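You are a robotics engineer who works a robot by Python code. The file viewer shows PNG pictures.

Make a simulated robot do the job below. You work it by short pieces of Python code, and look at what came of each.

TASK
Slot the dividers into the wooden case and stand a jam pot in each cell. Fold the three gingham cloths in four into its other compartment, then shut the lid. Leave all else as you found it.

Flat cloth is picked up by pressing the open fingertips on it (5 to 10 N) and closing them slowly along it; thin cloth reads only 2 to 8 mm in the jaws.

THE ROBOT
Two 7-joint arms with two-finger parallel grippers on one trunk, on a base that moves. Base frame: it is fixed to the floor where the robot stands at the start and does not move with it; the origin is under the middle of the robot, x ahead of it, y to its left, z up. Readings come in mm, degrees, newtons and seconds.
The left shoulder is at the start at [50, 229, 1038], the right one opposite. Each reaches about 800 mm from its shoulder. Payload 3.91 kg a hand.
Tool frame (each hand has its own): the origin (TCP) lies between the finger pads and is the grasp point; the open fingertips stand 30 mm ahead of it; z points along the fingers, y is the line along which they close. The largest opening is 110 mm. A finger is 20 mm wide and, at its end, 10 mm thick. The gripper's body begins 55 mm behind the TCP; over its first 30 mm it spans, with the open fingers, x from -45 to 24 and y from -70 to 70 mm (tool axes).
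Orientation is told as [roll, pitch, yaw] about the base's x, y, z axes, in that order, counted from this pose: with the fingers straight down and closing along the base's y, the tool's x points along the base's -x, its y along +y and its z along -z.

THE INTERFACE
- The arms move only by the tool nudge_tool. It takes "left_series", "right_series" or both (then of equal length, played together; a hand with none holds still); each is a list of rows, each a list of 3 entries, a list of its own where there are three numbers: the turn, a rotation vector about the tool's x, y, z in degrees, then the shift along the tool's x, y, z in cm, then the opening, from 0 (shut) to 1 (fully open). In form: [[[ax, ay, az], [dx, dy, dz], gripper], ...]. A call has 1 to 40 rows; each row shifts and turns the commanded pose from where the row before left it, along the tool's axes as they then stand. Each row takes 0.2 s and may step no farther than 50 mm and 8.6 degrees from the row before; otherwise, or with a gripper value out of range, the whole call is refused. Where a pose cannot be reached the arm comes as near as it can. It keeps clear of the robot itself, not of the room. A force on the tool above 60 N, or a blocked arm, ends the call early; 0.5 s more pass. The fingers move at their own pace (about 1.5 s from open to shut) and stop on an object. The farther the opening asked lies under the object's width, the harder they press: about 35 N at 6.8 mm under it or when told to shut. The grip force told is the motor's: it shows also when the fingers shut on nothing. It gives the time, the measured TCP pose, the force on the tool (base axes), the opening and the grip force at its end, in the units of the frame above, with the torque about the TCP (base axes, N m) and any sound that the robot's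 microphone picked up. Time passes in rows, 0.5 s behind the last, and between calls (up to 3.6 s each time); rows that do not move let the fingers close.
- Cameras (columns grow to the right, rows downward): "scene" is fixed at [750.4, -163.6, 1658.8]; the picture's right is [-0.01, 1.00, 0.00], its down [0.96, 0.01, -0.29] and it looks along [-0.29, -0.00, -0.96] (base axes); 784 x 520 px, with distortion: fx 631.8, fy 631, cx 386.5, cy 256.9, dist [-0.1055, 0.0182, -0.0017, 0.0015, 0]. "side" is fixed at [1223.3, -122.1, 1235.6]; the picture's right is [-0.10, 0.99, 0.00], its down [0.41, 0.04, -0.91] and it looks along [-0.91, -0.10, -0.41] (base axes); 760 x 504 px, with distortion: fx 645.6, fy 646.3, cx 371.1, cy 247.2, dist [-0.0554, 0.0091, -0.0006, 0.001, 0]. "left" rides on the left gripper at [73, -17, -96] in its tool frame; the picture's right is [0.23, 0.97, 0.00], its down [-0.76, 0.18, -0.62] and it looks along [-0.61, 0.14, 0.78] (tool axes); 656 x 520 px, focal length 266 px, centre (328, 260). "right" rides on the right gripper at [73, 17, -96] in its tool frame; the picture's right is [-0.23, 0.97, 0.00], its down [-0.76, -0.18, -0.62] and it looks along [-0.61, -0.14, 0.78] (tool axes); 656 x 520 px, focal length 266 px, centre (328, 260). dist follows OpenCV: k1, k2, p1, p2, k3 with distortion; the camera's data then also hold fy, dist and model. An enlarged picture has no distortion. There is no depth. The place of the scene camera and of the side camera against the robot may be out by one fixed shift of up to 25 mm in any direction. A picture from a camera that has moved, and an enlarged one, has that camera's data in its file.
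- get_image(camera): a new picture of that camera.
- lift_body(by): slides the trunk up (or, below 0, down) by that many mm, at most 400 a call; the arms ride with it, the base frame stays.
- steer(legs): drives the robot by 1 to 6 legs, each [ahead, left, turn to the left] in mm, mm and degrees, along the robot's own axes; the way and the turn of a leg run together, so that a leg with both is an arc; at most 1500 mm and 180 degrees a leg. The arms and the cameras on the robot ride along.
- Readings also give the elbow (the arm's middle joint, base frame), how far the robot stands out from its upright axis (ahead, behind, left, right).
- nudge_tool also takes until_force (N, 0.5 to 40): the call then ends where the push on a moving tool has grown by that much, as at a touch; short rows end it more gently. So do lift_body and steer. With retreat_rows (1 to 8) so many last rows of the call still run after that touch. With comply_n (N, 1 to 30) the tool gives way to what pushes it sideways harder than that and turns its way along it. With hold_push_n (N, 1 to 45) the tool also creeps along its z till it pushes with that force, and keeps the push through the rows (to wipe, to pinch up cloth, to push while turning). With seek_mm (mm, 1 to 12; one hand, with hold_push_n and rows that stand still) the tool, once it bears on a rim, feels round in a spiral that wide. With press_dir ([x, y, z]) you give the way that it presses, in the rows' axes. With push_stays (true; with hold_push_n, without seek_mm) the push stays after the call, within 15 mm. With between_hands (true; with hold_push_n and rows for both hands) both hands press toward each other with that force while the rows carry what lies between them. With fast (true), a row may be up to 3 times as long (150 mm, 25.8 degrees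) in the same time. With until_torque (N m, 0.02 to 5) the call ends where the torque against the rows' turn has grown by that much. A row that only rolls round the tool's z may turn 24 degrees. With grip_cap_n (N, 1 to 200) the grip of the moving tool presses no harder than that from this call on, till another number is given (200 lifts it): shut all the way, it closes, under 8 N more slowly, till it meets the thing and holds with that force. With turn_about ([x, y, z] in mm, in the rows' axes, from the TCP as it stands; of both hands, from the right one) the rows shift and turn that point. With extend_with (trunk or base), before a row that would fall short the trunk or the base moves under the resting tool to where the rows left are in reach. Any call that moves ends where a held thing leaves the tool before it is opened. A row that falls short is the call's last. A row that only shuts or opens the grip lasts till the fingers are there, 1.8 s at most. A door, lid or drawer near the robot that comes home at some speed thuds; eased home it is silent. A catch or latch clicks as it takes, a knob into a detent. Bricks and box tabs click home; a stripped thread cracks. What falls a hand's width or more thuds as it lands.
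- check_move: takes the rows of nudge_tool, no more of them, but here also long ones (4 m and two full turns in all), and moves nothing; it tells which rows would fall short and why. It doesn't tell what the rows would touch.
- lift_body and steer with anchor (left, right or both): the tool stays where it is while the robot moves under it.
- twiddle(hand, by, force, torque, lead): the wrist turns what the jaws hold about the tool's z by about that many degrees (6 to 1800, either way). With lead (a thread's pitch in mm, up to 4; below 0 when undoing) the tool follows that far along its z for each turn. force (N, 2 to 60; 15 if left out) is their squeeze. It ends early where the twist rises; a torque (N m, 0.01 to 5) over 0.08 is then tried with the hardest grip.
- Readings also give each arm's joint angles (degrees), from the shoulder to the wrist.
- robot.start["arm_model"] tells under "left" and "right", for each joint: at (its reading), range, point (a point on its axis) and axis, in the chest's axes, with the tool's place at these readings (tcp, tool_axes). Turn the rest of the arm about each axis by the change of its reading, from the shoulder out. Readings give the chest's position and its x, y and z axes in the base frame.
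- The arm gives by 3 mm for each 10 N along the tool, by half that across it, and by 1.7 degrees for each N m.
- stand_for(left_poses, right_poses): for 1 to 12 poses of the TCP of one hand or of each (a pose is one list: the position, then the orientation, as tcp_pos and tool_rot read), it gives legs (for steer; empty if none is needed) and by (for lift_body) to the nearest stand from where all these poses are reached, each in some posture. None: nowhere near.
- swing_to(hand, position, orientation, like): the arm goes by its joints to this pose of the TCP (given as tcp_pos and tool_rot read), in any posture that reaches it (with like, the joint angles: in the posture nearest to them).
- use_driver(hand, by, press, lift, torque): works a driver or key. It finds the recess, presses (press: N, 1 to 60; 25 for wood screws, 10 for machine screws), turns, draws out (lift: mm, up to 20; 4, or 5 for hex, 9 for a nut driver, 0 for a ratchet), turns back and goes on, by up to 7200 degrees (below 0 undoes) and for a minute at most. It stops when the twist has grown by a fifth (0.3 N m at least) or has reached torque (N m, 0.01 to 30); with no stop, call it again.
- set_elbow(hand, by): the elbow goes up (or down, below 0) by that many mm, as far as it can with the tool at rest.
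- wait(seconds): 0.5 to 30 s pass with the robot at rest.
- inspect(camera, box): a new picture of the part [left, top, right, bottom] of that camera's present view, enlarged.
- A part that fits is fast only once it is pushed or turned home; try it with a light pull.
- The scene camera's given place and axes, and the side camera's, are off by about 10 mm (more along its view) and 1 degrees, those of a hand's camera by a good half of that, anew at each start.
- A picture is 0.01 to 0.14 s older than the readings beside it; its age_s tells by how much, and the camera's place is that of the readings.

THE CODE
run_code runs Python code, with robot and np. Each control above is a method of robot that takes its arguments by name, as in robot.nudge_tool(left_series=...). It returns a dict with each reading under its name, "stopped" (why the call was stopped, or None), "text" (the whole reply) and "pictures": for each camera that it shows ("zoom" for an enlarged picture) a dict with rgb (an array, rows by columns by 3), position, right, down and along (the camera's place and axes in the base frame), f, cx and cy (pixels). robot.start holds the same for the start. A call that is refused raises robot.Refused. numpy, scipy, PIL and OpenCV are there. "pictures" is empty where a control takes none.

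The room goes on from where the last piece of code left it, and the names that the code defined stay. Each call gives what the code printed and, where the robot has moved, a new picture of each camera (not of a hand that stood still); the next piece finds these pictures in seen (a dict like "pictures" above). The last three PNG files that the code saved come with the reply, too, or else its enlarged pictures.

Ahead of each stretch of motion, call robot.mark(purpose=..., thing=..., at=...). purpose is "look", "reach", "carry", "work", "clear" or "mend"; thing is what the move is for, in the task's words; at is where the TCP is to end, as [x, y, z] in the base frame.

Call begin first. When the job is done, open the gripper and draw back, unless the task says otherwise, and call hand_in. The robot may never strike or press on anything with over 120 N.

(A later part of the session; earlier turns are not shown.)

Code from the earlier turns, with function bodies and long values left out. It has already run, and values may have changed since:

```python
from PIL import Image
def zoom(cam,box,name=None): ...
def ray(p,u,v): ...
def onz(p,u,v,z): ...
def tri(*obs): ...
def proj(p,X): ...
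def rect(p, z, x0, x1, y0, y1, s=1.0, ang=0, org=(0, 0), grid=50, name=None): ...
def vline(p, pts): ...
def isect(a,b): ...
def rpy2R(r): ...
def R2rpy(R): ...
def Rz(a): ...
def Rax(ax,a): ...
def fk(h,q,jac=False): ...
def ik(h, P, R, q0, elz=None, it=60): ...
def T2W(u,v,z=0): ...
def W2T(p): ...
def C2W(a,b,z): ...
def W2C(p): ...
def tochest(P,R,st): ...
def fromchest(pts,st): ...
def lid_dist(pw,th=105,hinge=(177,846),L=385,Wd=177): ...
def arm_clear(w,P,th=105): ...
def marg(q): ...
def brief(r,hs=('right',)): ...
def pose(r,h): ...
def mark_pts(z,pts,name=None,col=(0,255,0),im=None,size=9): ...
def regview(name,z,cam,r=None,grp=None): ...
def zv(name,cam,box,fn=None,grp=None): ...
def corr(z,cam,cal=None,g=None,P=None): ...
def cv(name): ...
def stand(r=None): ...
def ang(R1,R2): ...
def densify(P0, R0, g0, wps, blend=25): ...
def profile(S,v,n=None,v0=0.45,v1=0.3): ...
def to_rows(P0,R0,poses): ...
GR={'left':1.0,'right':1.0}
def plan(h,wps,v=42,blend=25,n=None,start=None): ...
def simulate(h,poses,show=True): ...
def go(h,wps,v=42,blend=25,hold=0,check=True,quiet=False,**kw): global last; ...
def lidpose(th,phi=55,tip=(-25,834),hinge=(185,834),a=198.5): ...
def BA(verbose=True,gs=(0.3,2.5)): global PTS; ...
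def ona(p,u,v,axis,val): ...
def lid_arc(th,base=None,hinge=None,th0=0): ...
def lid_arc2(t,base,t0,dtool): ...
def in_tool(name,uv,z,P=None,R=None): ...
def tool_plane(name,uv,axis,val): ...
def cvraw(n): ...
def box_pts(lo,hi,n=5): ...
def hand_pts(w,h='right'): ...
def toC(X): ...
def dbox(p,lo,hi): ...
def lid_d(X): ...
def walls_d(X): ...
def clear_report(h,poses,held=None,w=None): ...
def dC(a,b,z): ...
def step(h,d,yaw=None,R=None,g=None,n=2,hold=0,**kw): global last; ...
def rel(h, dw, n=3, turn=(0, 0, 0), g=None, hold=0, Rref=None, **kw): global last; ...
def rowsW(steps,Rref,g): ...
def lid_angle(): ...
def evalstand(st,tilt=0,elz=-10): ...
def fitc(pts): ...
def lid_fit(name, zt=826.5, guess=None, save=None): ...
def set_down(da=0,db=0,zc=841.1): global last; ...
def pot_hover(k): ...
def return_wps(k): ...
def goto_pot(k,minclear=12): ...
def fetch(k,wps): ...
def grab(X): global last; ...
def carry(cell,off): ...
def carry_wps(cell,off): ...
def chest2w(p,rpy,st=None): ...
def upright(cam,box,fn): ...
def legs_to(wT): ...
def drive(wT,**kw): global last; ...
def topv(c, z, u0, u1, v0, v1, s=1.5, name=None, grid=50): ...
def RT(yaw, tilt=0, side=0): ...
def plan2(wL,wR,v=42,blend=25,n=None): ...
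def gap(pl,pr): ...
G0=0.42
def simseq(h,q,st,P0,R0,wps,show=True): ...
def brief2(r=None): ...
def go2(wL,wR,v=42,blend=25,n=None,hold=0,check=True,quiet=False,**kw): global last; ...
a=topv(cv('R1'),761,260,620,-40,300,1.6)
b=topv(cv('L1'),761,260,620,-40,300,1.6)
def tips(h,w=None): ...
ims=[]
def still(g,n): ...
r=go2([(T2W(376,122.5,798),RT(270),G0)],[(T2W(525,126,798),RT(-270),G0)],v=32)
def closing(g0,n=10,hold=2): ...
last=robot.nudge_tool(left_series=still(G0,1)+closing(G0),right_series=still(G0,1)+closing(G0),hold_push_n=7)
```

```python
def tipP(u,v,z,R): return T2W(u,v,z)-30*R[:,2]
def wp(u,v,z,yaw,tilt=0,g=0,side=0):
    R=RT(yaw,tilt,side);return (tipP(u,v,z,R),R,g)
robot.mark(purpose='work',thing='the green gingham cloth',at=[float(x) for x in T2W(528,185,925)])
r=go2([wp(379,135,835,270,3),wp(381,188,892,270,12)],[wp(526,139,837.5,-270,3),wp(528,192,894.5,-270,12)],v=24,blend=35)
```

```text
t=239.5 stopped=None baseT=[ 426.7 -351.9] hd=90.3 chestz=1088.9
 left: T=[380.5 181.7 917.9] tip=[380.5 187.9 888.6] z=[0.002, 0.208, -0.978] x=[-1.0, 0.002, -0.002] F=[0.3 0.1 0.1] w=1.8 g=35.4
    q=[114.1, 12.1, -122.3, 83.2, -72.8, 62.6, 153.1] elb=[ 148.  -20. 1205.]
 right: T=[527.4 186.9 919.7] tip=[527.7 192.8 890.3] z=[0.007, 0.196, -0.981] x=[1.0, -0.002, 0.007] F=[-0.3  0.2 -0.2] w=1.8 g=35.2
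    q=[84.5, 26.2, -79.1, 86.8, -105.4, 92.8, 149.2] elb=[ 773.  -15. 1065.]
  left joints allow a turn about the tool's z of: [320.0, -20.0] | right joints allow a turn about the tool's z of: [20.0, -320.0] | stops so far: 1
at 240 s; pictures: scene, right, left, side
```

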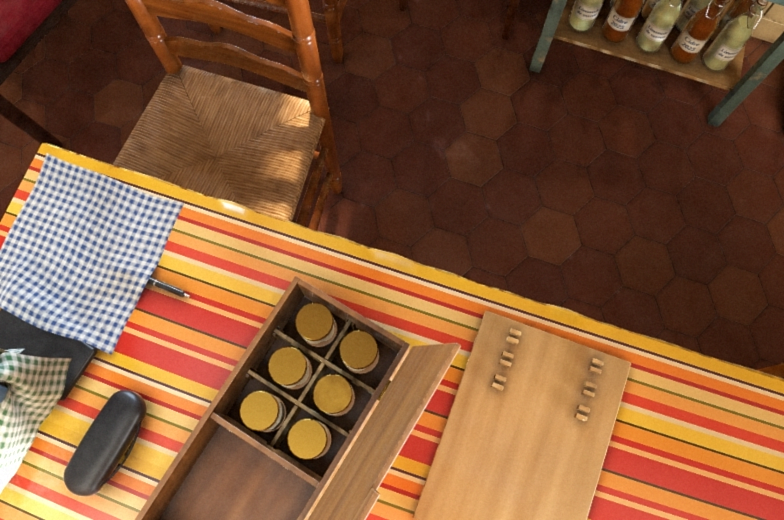

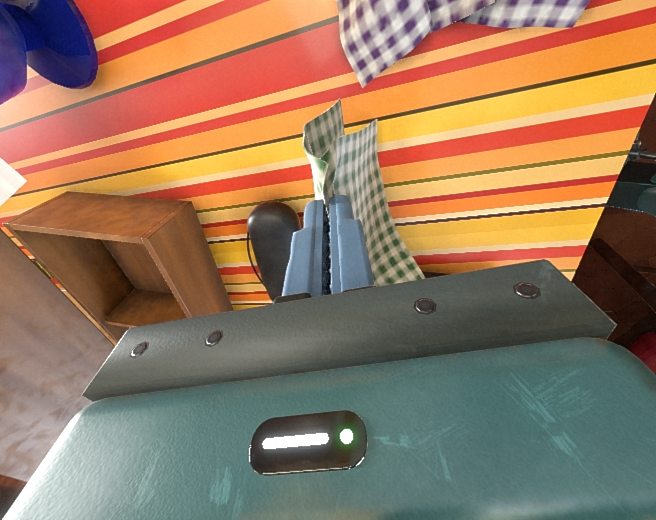

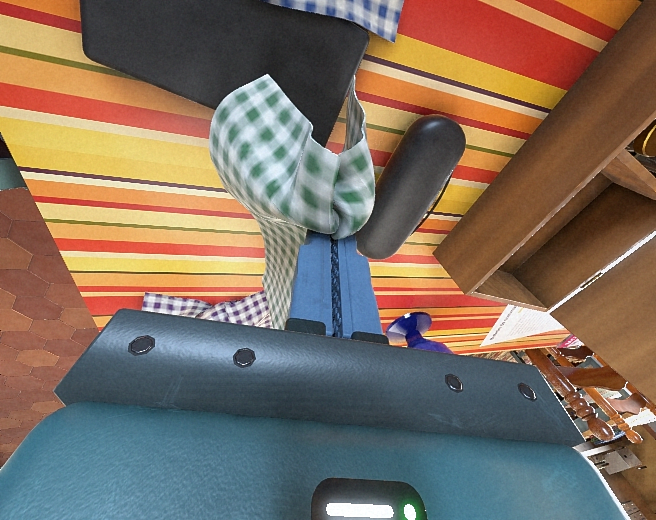

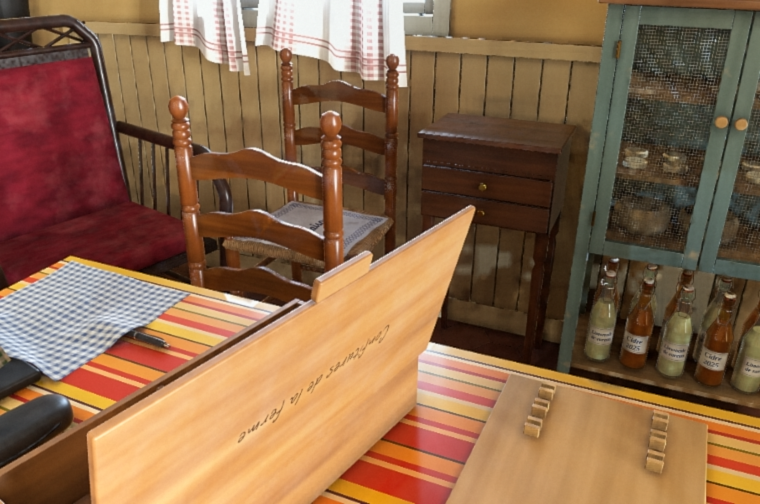

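```python
zv('a1','left',[170,40,430,340],'z1.png');zv('a2','right',[250,80,470,300],'z2.png');zv('a3','scene',[0,290,160,500],'z3.png')
```

```text
at 241 s; pictures: z1.png, z2.png, z3.png
```

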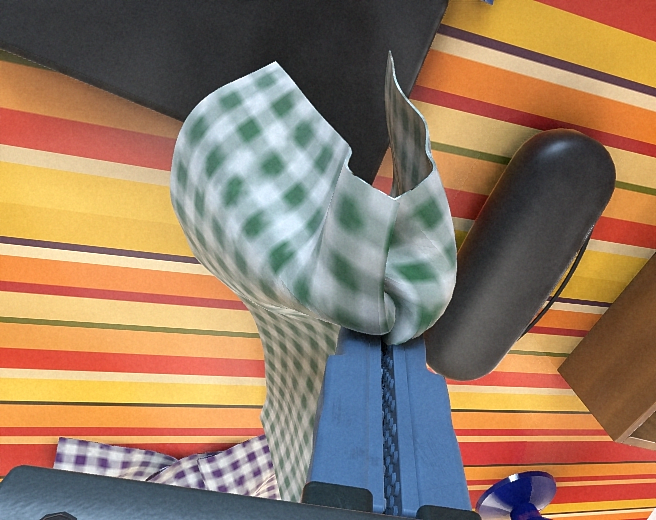

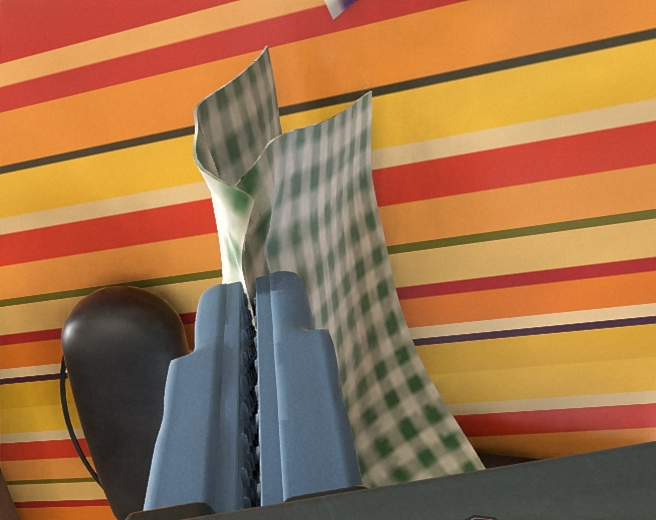

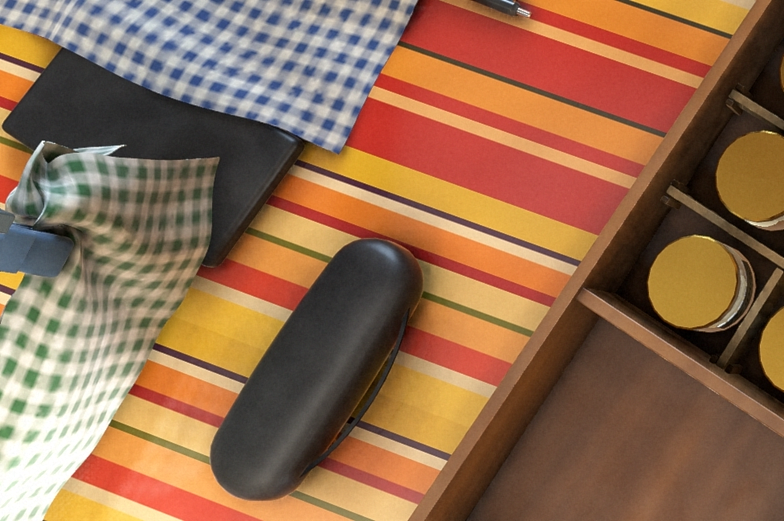

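```python
def T3(p): return np.r_[W2T(p),p[2]].round(1)
for nm,o in (('farL',[('a1',390,50),('a3',220,158)]),('nearL',[('a1',275,62),('a3',125,146)]),('ridge end',[('a1',395,197),('a3',45,142)])):
    X,e=tri(*[(cv(n),u,v) for n,u,v in o]);print(nm,T3(X),e)
for p in ((2,128),(62,50),(305,142),(215,266)): print(T3(onz(cv('a3'),*p,771)))
zv('a4','left',[60,0,480,330])
topv(cv('a4'),771,230,460,0,300,2,'m1.png')
```

```text
farL [310.3 198.  788.7] [0.3, 0.3]
nearL [321.3 153.5 810.8] [0.5, 0.5]
ridge end [328.3 175.2 912.9] [2.0, 2.0]
[338.1  51.3 771. ]
[282.4  62.  771. ]
[284.9 233.4 771. ]
[369.8 215.8 771. ]
at 241 s; pictures: m1.png
```

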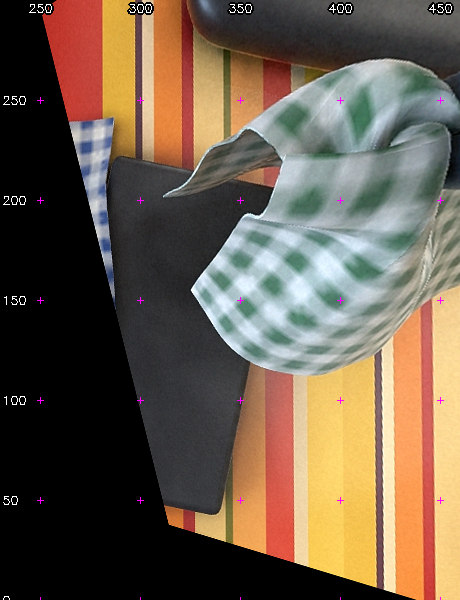

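```python
robot.mark(purpose='work',thing='the green gingham cloth',at=[float(x) for x in T2W(530,45,805)])
r=go2([wp(382,155,864,270,15),wp(383,95,812,270,20),wp(383,52,773,270,22)],[wp(529,159,866,-270,15),wp(530,99,814,-270,20),wp(530,56,775.5,-270,22)],v=20,blend=30)
```

```text
t=244.4 stopped=None baseT=[ 426.7 -351.9] hd=90.3 chestz=1088.7
 left: T=[383.1  41.4 800.1] tip=[383.   52.7 772.3] z=[-0.006, 0.375, -0.927] x=[-1.0, -0.003, 0.005] F=[1.  0.1 0.8] w=1.8 g=34.8
    q=[54.8, 23.7, -77.0, 117.6, -142.2, 100.2, 172.5] elb=[ 90. -64. 924.]
 right: T=[530.4  45.3 802.7] tip=[530.3  56.6 774.9] z=[-0.005, 0.376, -0.927] x=[1.0, -0.0, -0.005] F=[-1.   0.3  0. ] w=1.8 g=35.1
    q=[59.5, 37.2, -80.6, 123.9, -137.3, 92.2, 172.4] elb=[826. -77. 960.]
  left joints allow a turn about the tool's z of: [360.0, -20.0] | right joints allow a turn about the tool's z of: [30.0, -360.0] | stops so far: 1
at 244 s; pictures: scene, right, left, side
```

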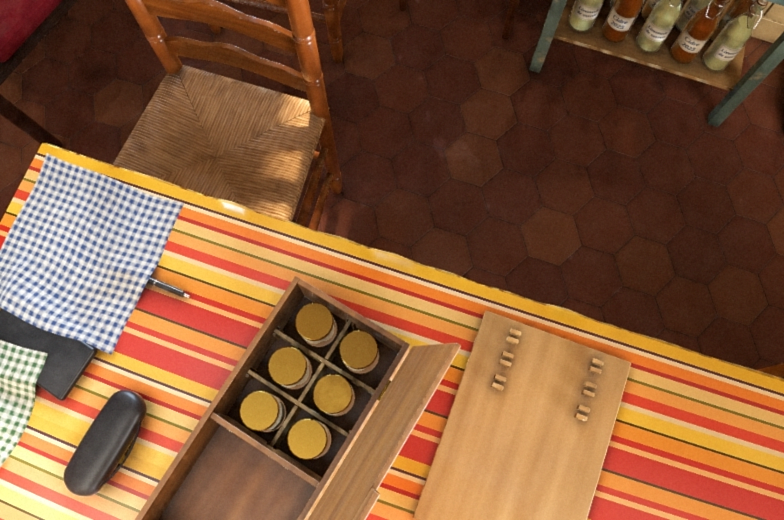

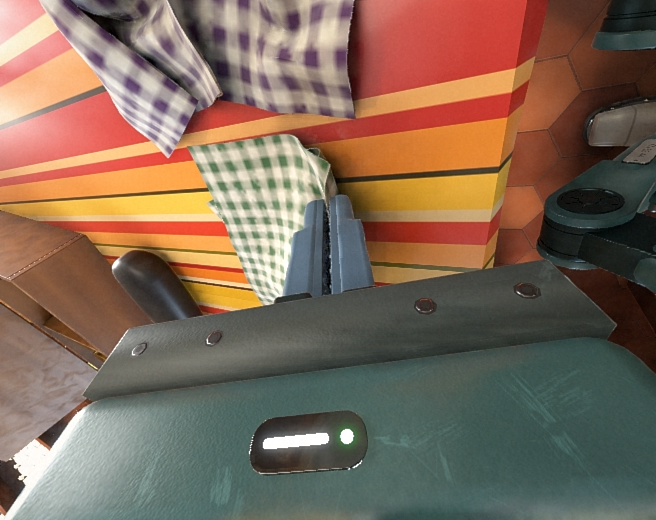

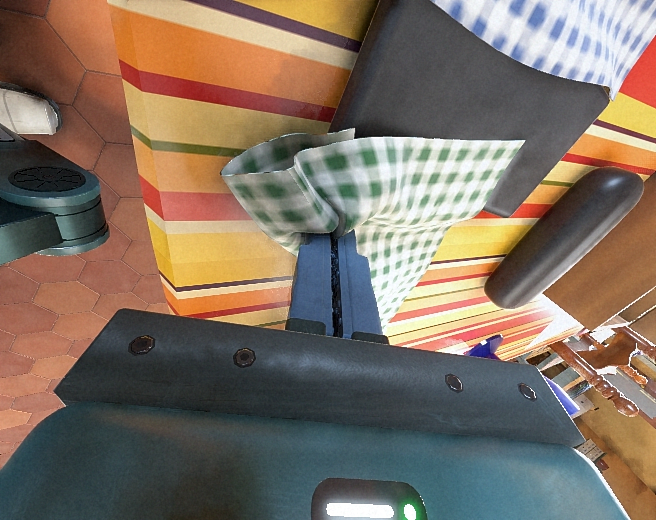

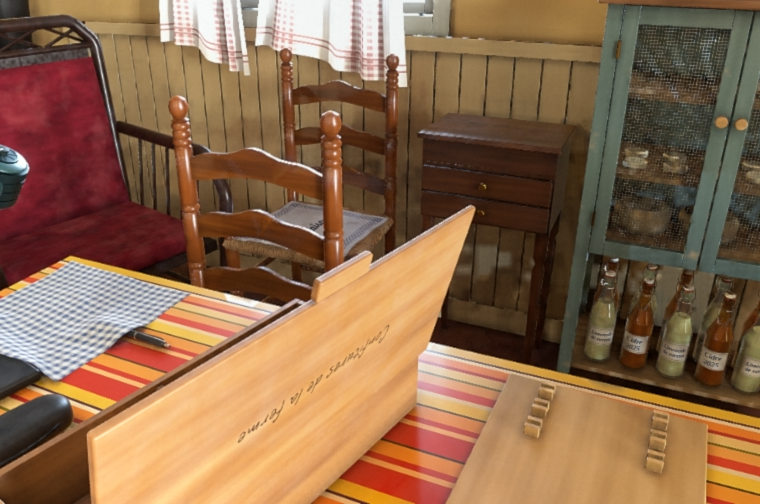

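```python
zv('a1','left',[200,80,540,340],'z1.png');zv('a2','right',[160,100,380,310],'z2.png');zv('a3','scene',[0,300,120,500],'z3.png')
```

```text
at 245 s; pictures: z1.png, z2.png, z3.png
```

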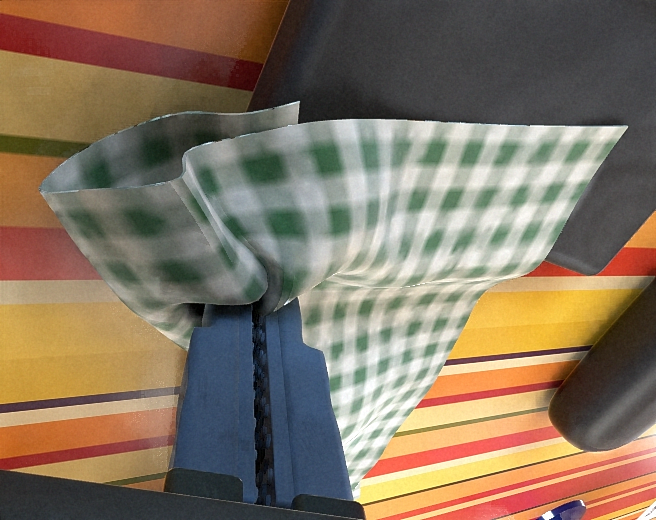

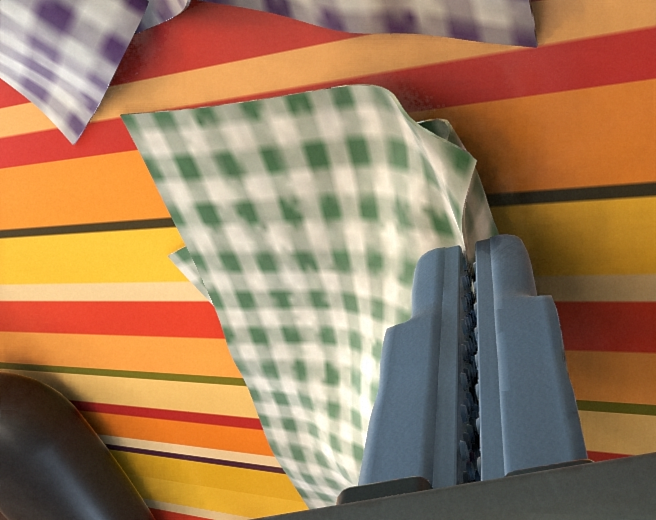

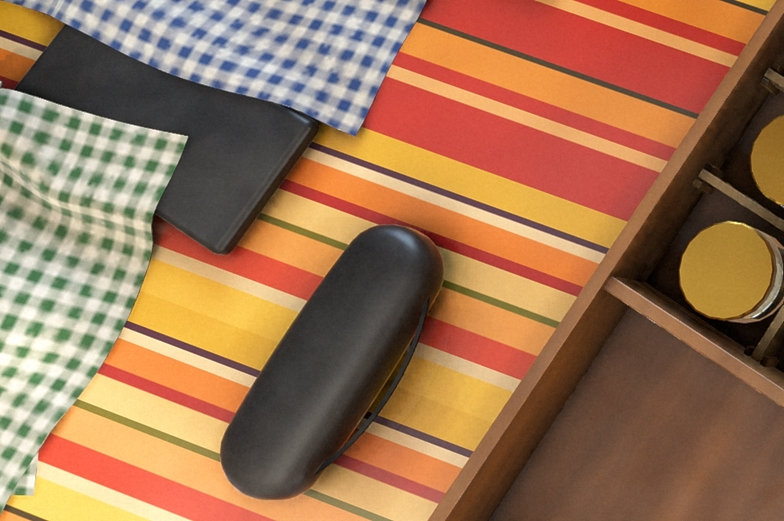

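```python
robot.mark(purpose='mend',thing='the green gingham cloth',at=[float(x) for x in T2W(531,35,928)])
r=go2([wp(383,62,840,270,8),wp(383,35,900,270,-8)],[wp(531,66,842.5,-270,8),wp(532,39,902.5,-270,-8)],v=24,blend=35)
zv('a1','left',[170,20,470,340],'z1.png');zv('a2','right',[220,60,470,300],'z2.png')
```

```text
t=247.0 stopped=None baseT=[ 426.7 -351.9] hd=90.3 chestz=1088.1
 left: T=[383.   39.4 930.2] tip=[383.2  35.2 900.5] z=[0.005, -0.141, -0.99] x=[-1.0, -0.0, -0.005] F=[ 1.7 -0.2  0. ] w=1.8 g=34.9
    q=[77.3, 20.5, -69.7, 102.1, -90.3, 109.0, 170.6] elb=[ 106.  -13. 1030.]
 right: T=[531.   42.1 931.9] tip=[531.   38.1 902.2] z=[0.0, -0.134, -0.991] x=[1.0, 0.002, 0.0] F=[-1.9  0.  -0.2] w=1.8 g=34.9
    q=[82.1, 33.0, -74.6, 107.8, -85.4, 104.5, 165.5] elb=[ 807.  -33. 1056.]
  left joints allow a turn about the tool's z of: [340.0, 0.0] | right joints allow a turn about the tool's z of: [0.0, -330.0] | stops so far: 1
at 247 s; pictures: scene, right, left, side, z1.png, z2.png
```

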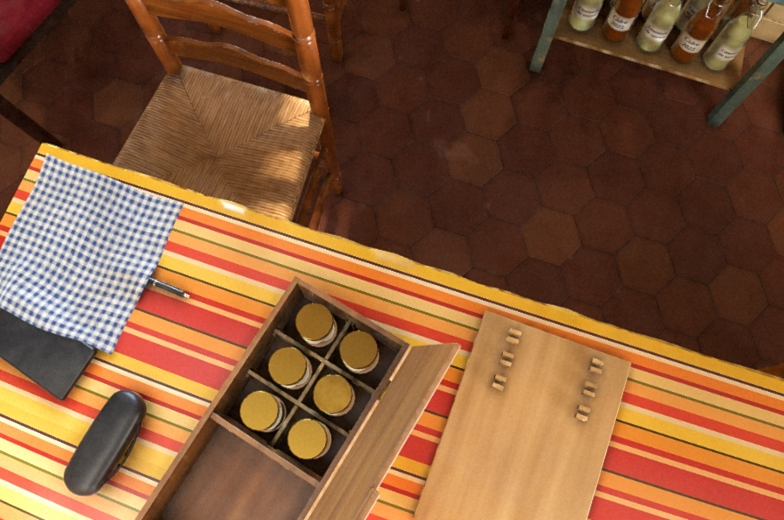

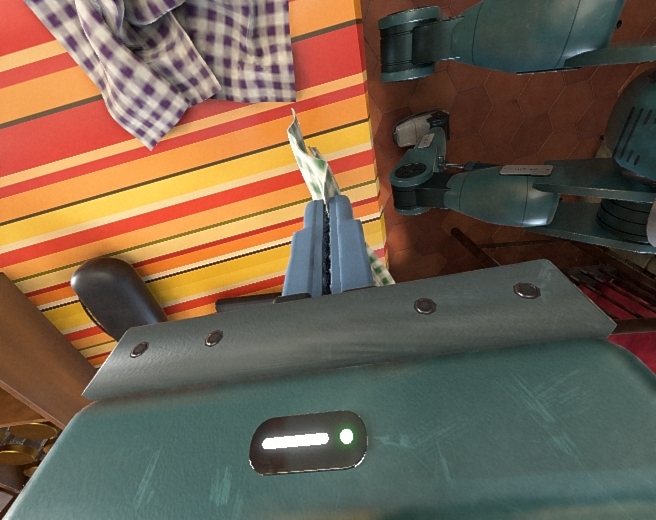

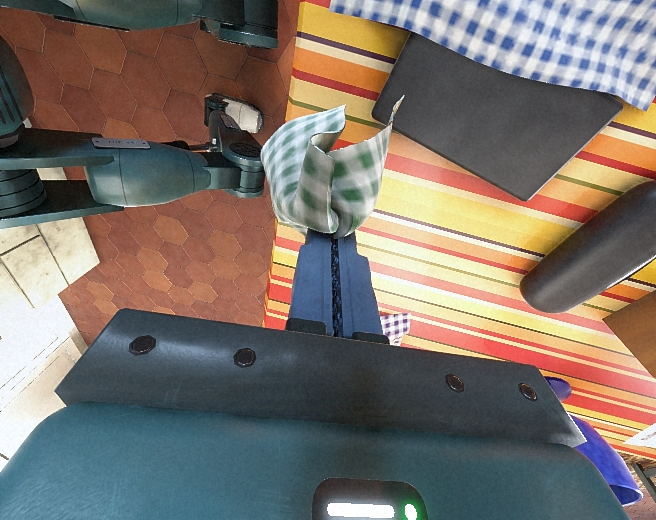

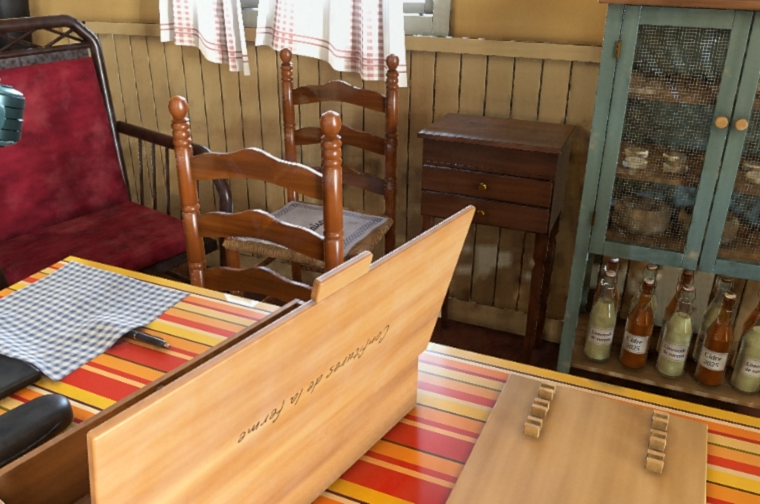

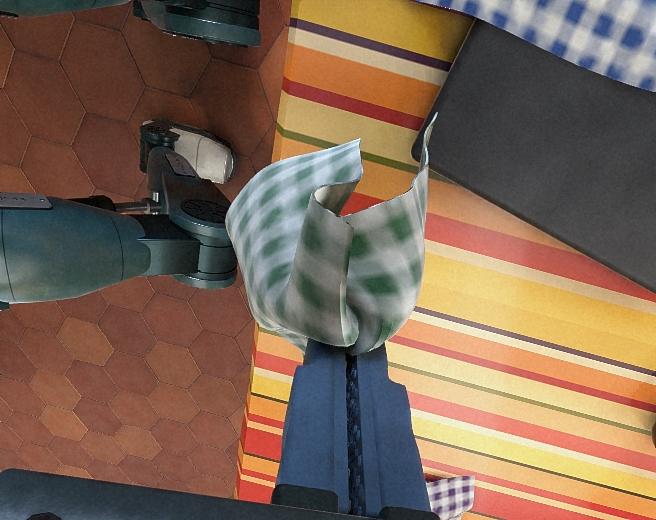

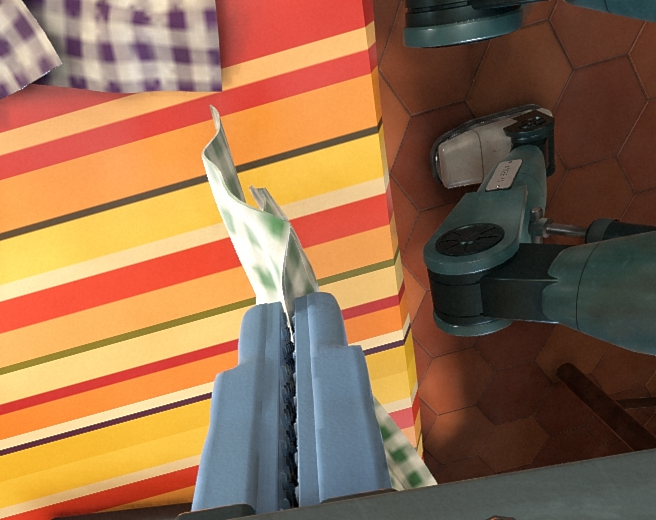

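```python
for z in (790,800,815):
    print(z,'farR',T3(onz(cv('a2'),213,105,z)),'nearR',T3(onz(cv('a2'),255,187,z)),'bulge',T3(onz(cv('a2'),435,485,z)),'farL',T3(onz(cv('a1'),437,113,z)),'nearL',T3(onz(cv('a1'),360,138,z)))
zv('a3','right',[270,120,360,220],'z1.png')
```

```text
790 farR [572.4  44.6 790. ] nearR [540.8  37.  790. ] bulge [350.6 -23.5 790. ] farL [317.   48.6 790. ] nearL [334.9  16.9 790. ]
800 farR [573.6  44.6 800. ] nearR [543.3  37.3 800. ] bulge [360.8 -20.8 800. ] farL [316.5  48.  800. ] nearL [333.7  17.7 800. ]
815 farR [575.4  44.4 815. ] nearR [547.   37.7 815. ] bulge [376.3 -16.7 815. ] farL [315.8  47.1 815. ] nearL [331.9  18.8 815. ]
at 248 s; pictures: z1.png
```

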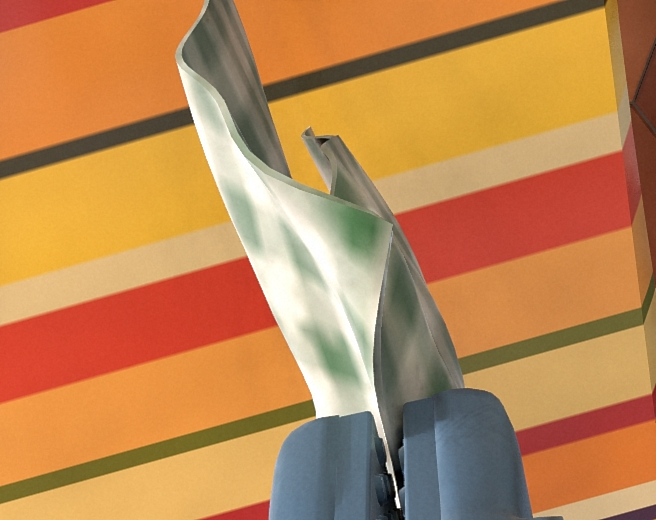

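```python
robot.mark(purpose='work',thing='the green gingham cloth',at=[float(x) for x in T2W(532,148,803)])
r=go2([wp(383,18,882,270,-14),wp(383,42,860,270,-17),wp(383,95,815,270,-20),wp(383,138,773,270,-22)],[wp(532,22,884.5,-270,-14),wp(532,46,862.5,-270,-17),wp(532,99,817.5,-270,-20),wp(532,142,775.5,-270,-22)],v=18,blend=25)
zv('a1','left',[100,20,470,340],'z1.png');zv('a2','right',[220,60,520,300],'z2.png')
```

```text
t=251.3 stopped=None baseT=[ 426.7 -351.9] hd=90.3 chestz=1087.5
 left: T=[383.2 148.9 801.6] tip=[383.1 137.8 773.7] z=[-0.003, -0.371, -0.928] x=[-1.0, 0.003, 0.002] F=[ 2.7 -0.2  0.5] w=1.8 g=35.0
    q=[78.1, 6.0, -89.8, 51.7, -83.2, 97.2, 135.7] elb=[ 184.   -0. 1023.]
 right: T=[533.  152.9 803.8] tip=[532.9 141.6 776. ] z=[-0.003, -0.376, -0.927] x=[1.0, -0.007, 0.0] F=[-2.7  0.4  0.2] w=1.8 g=35.7
    q=[77.7, 16.2, -88.4, 58.7, -84.0, 98.4, 133.6] elb=[ 722.   -6. 1023.]
  left joints allow a turn about the tool's z of: [300.0, -30.0] | right joints allow a turn about the tool's z of: [40.0, -300.0] | stops so far: 1
at 251 s; pictures: scene, right, left, side, z1.png, z2.png
```

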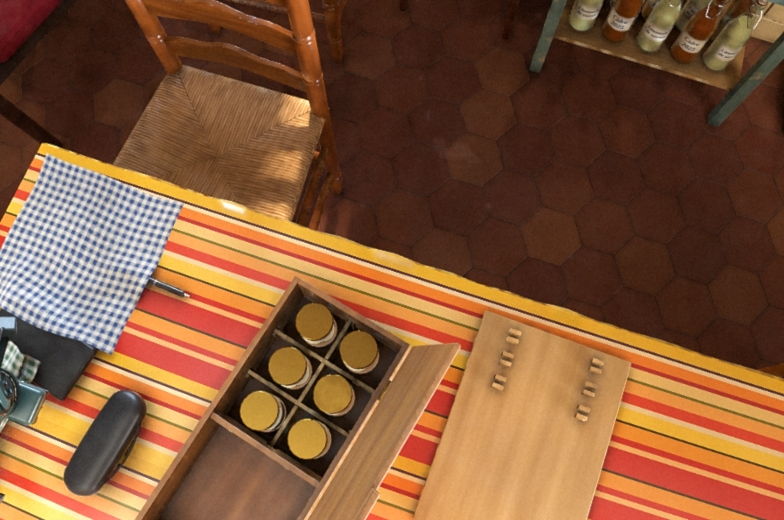

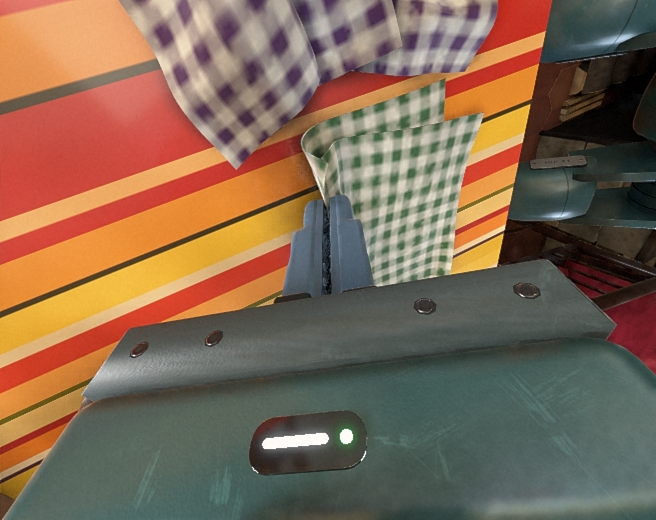

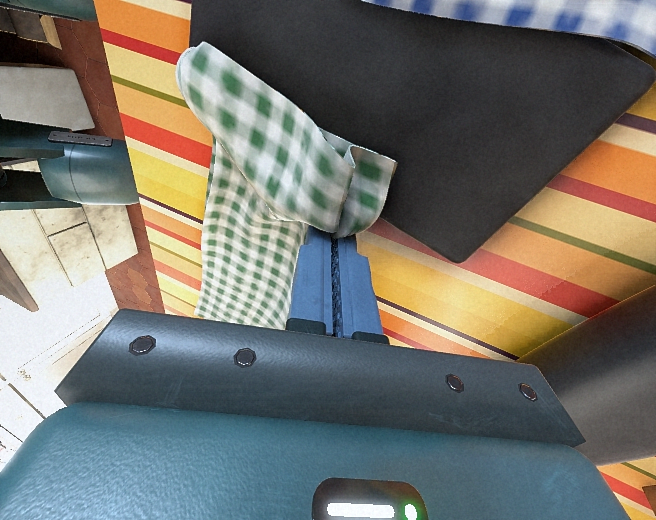

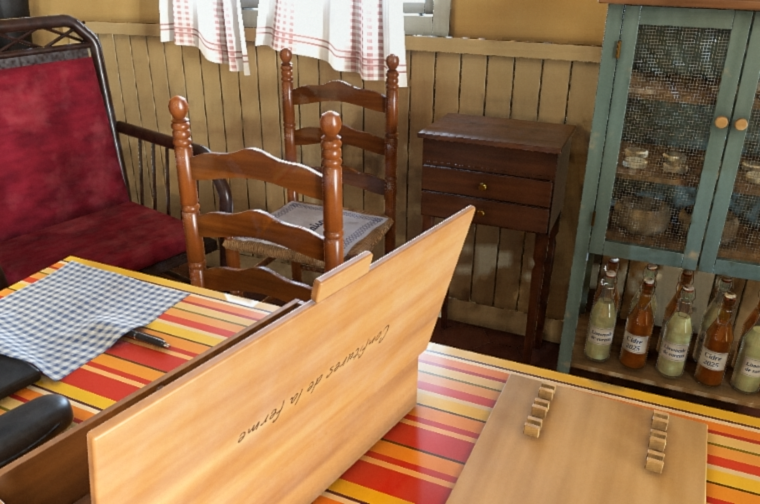

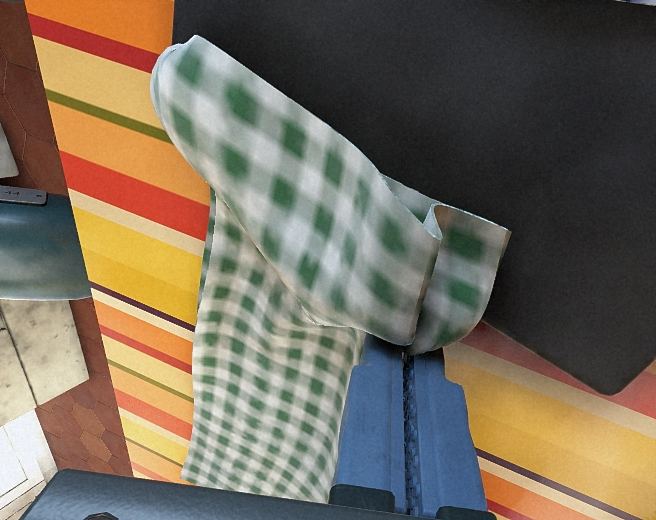

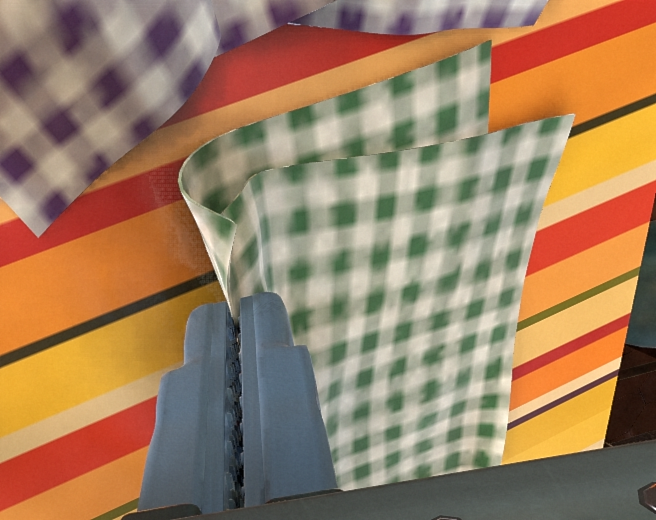

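```python
robot.mark(purpose='clear',thing='the green gingham cloth',at=[float(x) for x in T2W(532,100,905)])
last=robot.nudge_tool(left_series=still(0.36,1),right_series=still(0.36,1));GR['left']=GR['right']=0.36
r=go2([wp(383,152,815,270,-18,0.4),wp(372,100,875,270,0,0.42)],[wp(532,156,817,-270,-18,0.4),wp(540,104,877,-270,0,0.42)],v=30,blend=25)
zv('L1','left',[140,0,520,320],'z1.png');zv('R1','right',[140,20,520,320],'z2.png')
a=topv(cv('R1'),763,260,620,-40,260,1.6);b=topv(cv('L1'),763,260,620,-40,260,1.6)
Image.fromarray(np.hstack([b,a])).save('m1.png')
```

```text
t=253.9 stopped=None baseT=[ 426.7 -351.9] hd=90.3 chestz=1087.5
 left: T=[372.1 100.  904.9] tip=[372.1  99.9 874.9] z=[0.0, -0.002, -1.0] x=[-1.0, -0.007, 0.0] F=[-0.4 -0.   0.3] w=45.8 g=0.1
    q=[89.0, 23.1, -87.4, 95.3, -90.6, 92.4, 162.3] elb=[  94.  -12. 1083.]
 right: T=[540.4 104.9 908. ] tip=[540.3 104.7 878. ] z=[-0.002, -0.007, -1.0] x=[1.0, 0.0, -0.002] F=[ 0.6  0.3 -0.6] w=44.4 g=0.0
    q=[87.5, 33.1, -84.9, 99.5, -91.0, 94.1, 156.5] elb=[ 807.  -31. 1077.]
  left joints allow a turn about the tool's z of: [330.0, -10.0] | right joints allow a turn about the tool's z of: [10.0, -320.0] | stops so far: 1
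at 254 s; pictures: scene, right, left, side, z1.png, z2.png, m1.png
```

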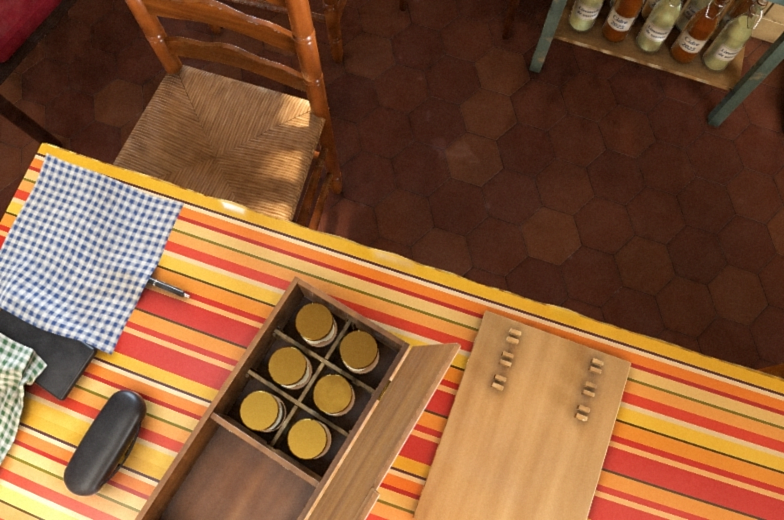

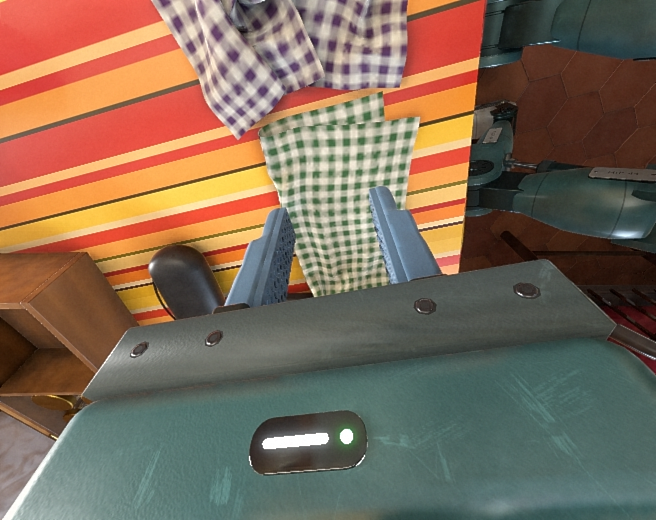

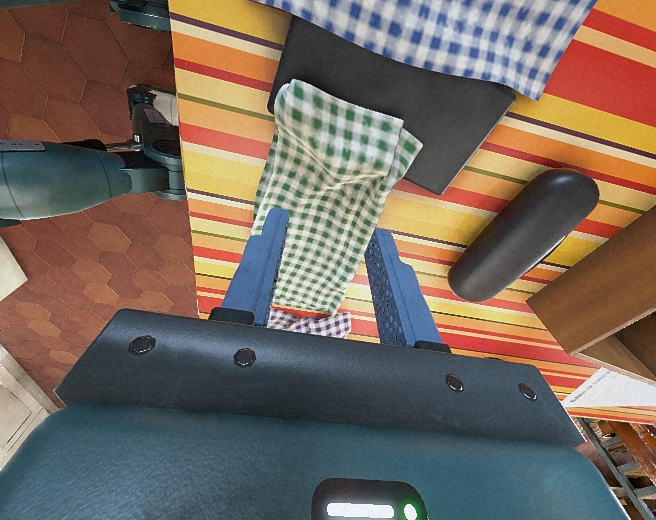

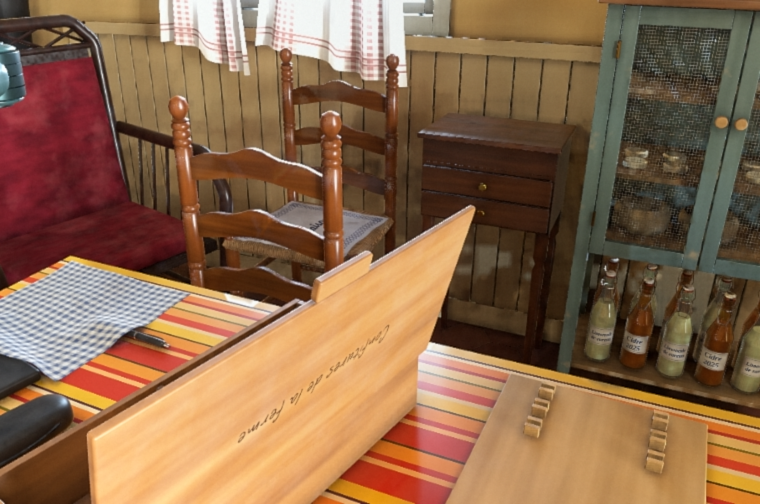

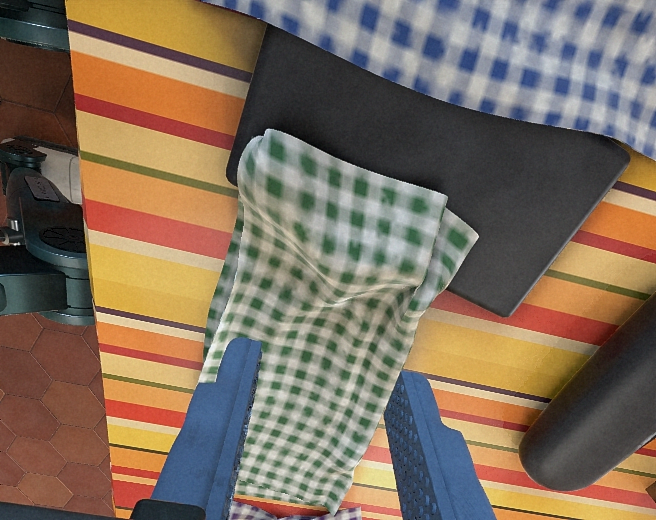

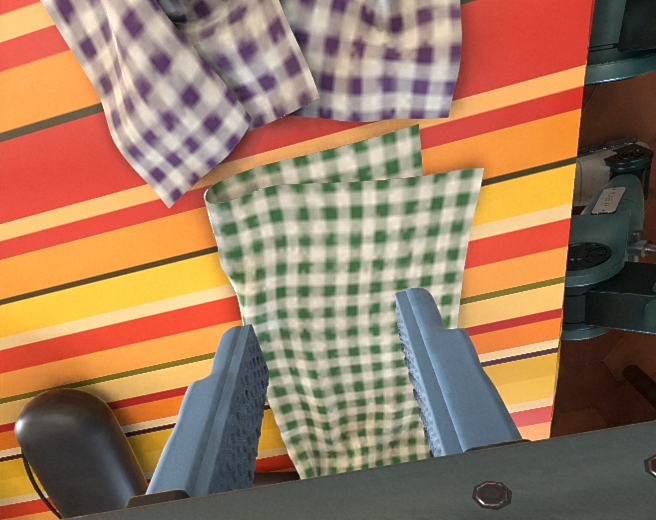

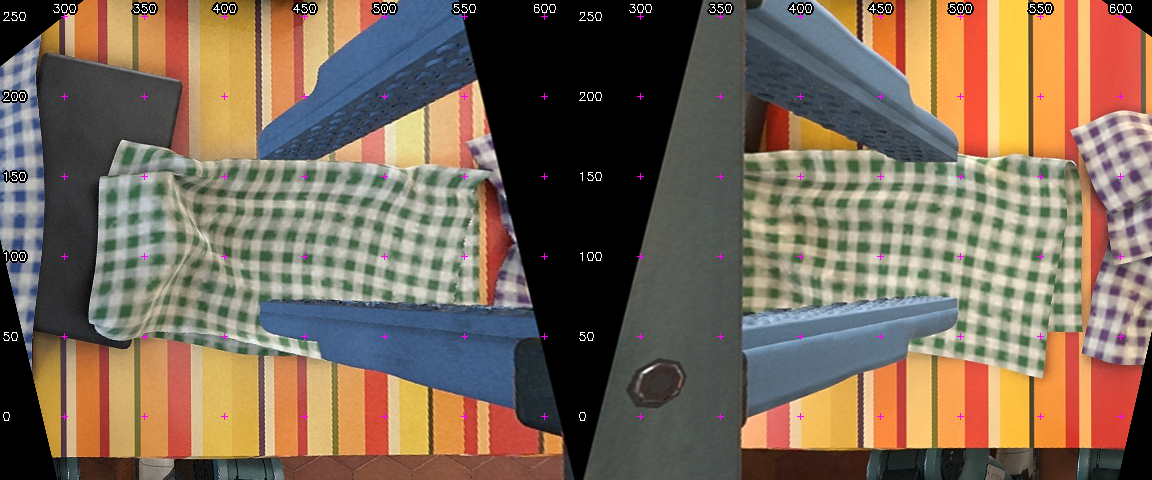

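```python
zv('a1','left',[240,65,440,245],'z1.png');zv('a2','scene',[0,310,90,480],'z2.png');zv('a3','side',[0,340,90,440],'z3.png')
```

```text
at 254 s; pictures: z1.png, z2.png, z3.png
```

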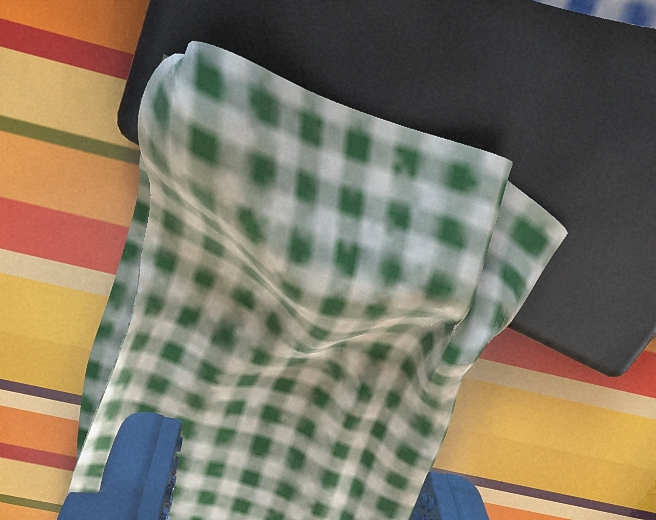

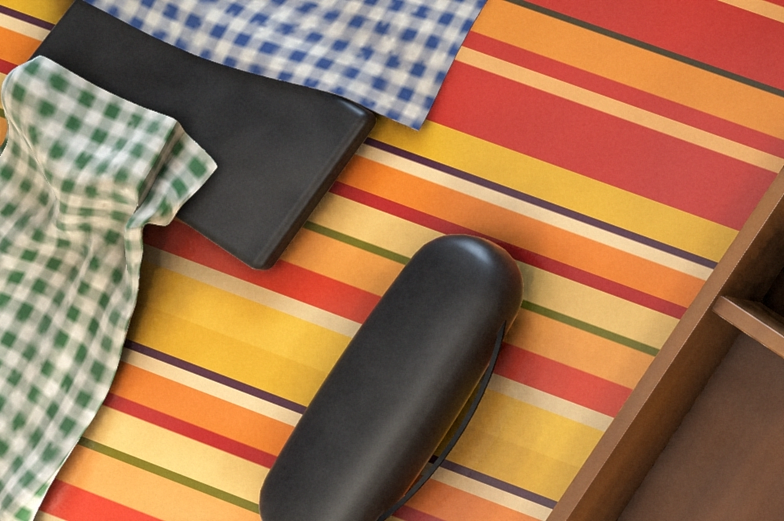

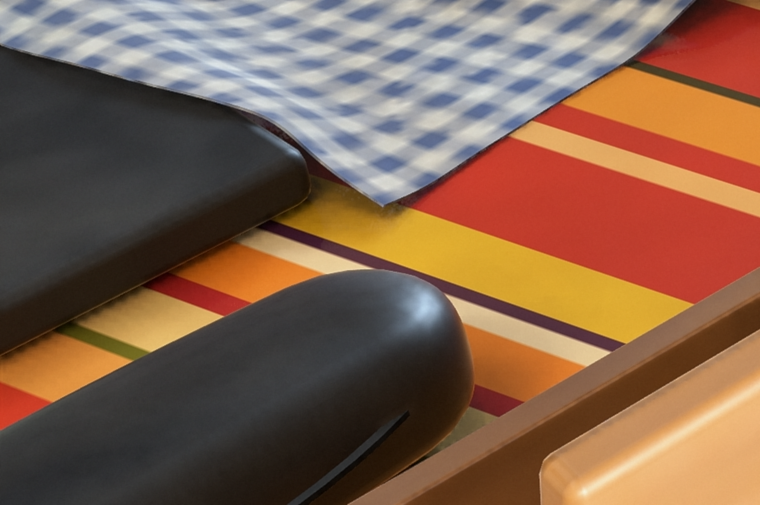

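```python
for nm,p1,p2 in (('corner',(192,42),(40,56)),('pleat',(512,162),(177,120)),('botfar',(568,232),(217,167)),('phone farR',(615,377),(260,270)),('notch',(465,368),(143,228)),('crease',(310,352),(62,213))):
    X,e=tri((cv('a1'),*p1),(cv('a2'),*p2));print(nm,T3(X),e)
zv('a4','right',[290,235,400,305],'z1.png')
```

```text
corner [313.9  60.4 774.1] [0.9, 0.9]
pleat [319.7 145.1 780.2] [0.9, 0.9]
botfar [334.  170.  771.6] [0.4, 0.4]
phone farR [373.2 208.7 762.4] [0.9, 0.9]
notch [373.4 154.  780.5] [2.6, 2.6]
crease [381.1 108.5 774.4] [3.3, 3.3]
at 254 s; pictures: z1.png
```

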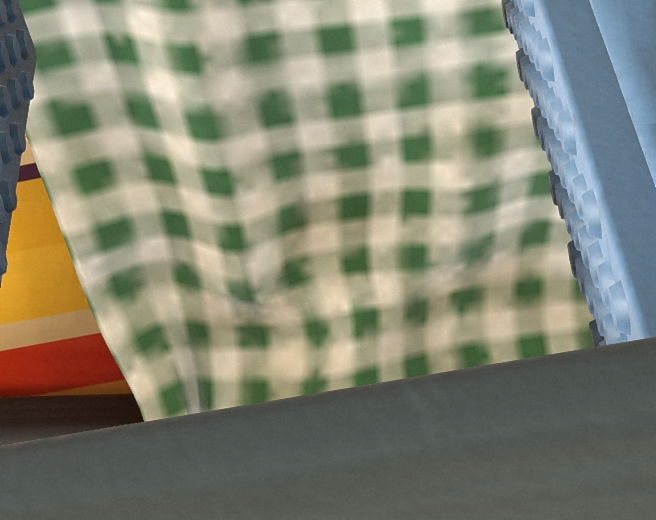

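```python
robot.mark(purpose='mend',thing="the green gingham cloth's corner",at=[float(x) for x in T2W(528,36,790)])
r=go2([wp(285,75,925,270,0,0.42)],[wp(528,38,815,-192,0,0.25)],v=36)
zv('R1','right',[180,60,480,300],'z1.png')
topv(cv('R1'),761,440,620,-30,170,3.5,'m1.png',grid=25)
```

```text
t=257.0 stopped=None baseT=[ 426.7 -351.9] hd=90.3 chestz=1087.9
 left: T=[286.   75.8 955.4] tip=[286.   75.8 925.4] z=[-0.0, -0.002, -1.0] x=[-1.0, 0.002, 0.0] F=[-0.3 -0.2  0.3] w=45.8 g=0.0
    q=[93.0, 39.0, -83.1, 107.1, -85.0, 97.8, 158.2] elb=[  18.  -52. 1103.]
 right: T=[527.6  37.5 844.5] tip=[527.7  37.5 814.5] z=[0.004, 0.001, -1.0] x=[0.206, 0.979, 0.002] F=[ 0.7  0.3 -0.2] w=29.4 g=0.0
    q=[82.2, 35.2, -91.3, 113.6, -98.3, 87.5, 90.9] elb=[ 817.  -40. 1051.]
  left joints allow a turn about the tool's z of: [330.0, -10.0] | right joints allow a turn about the tool's z of: [80.0, -260.0] | stops so far: 1
at 257 s; pictures: scene, right, left, side, z1.png, m1.png
```

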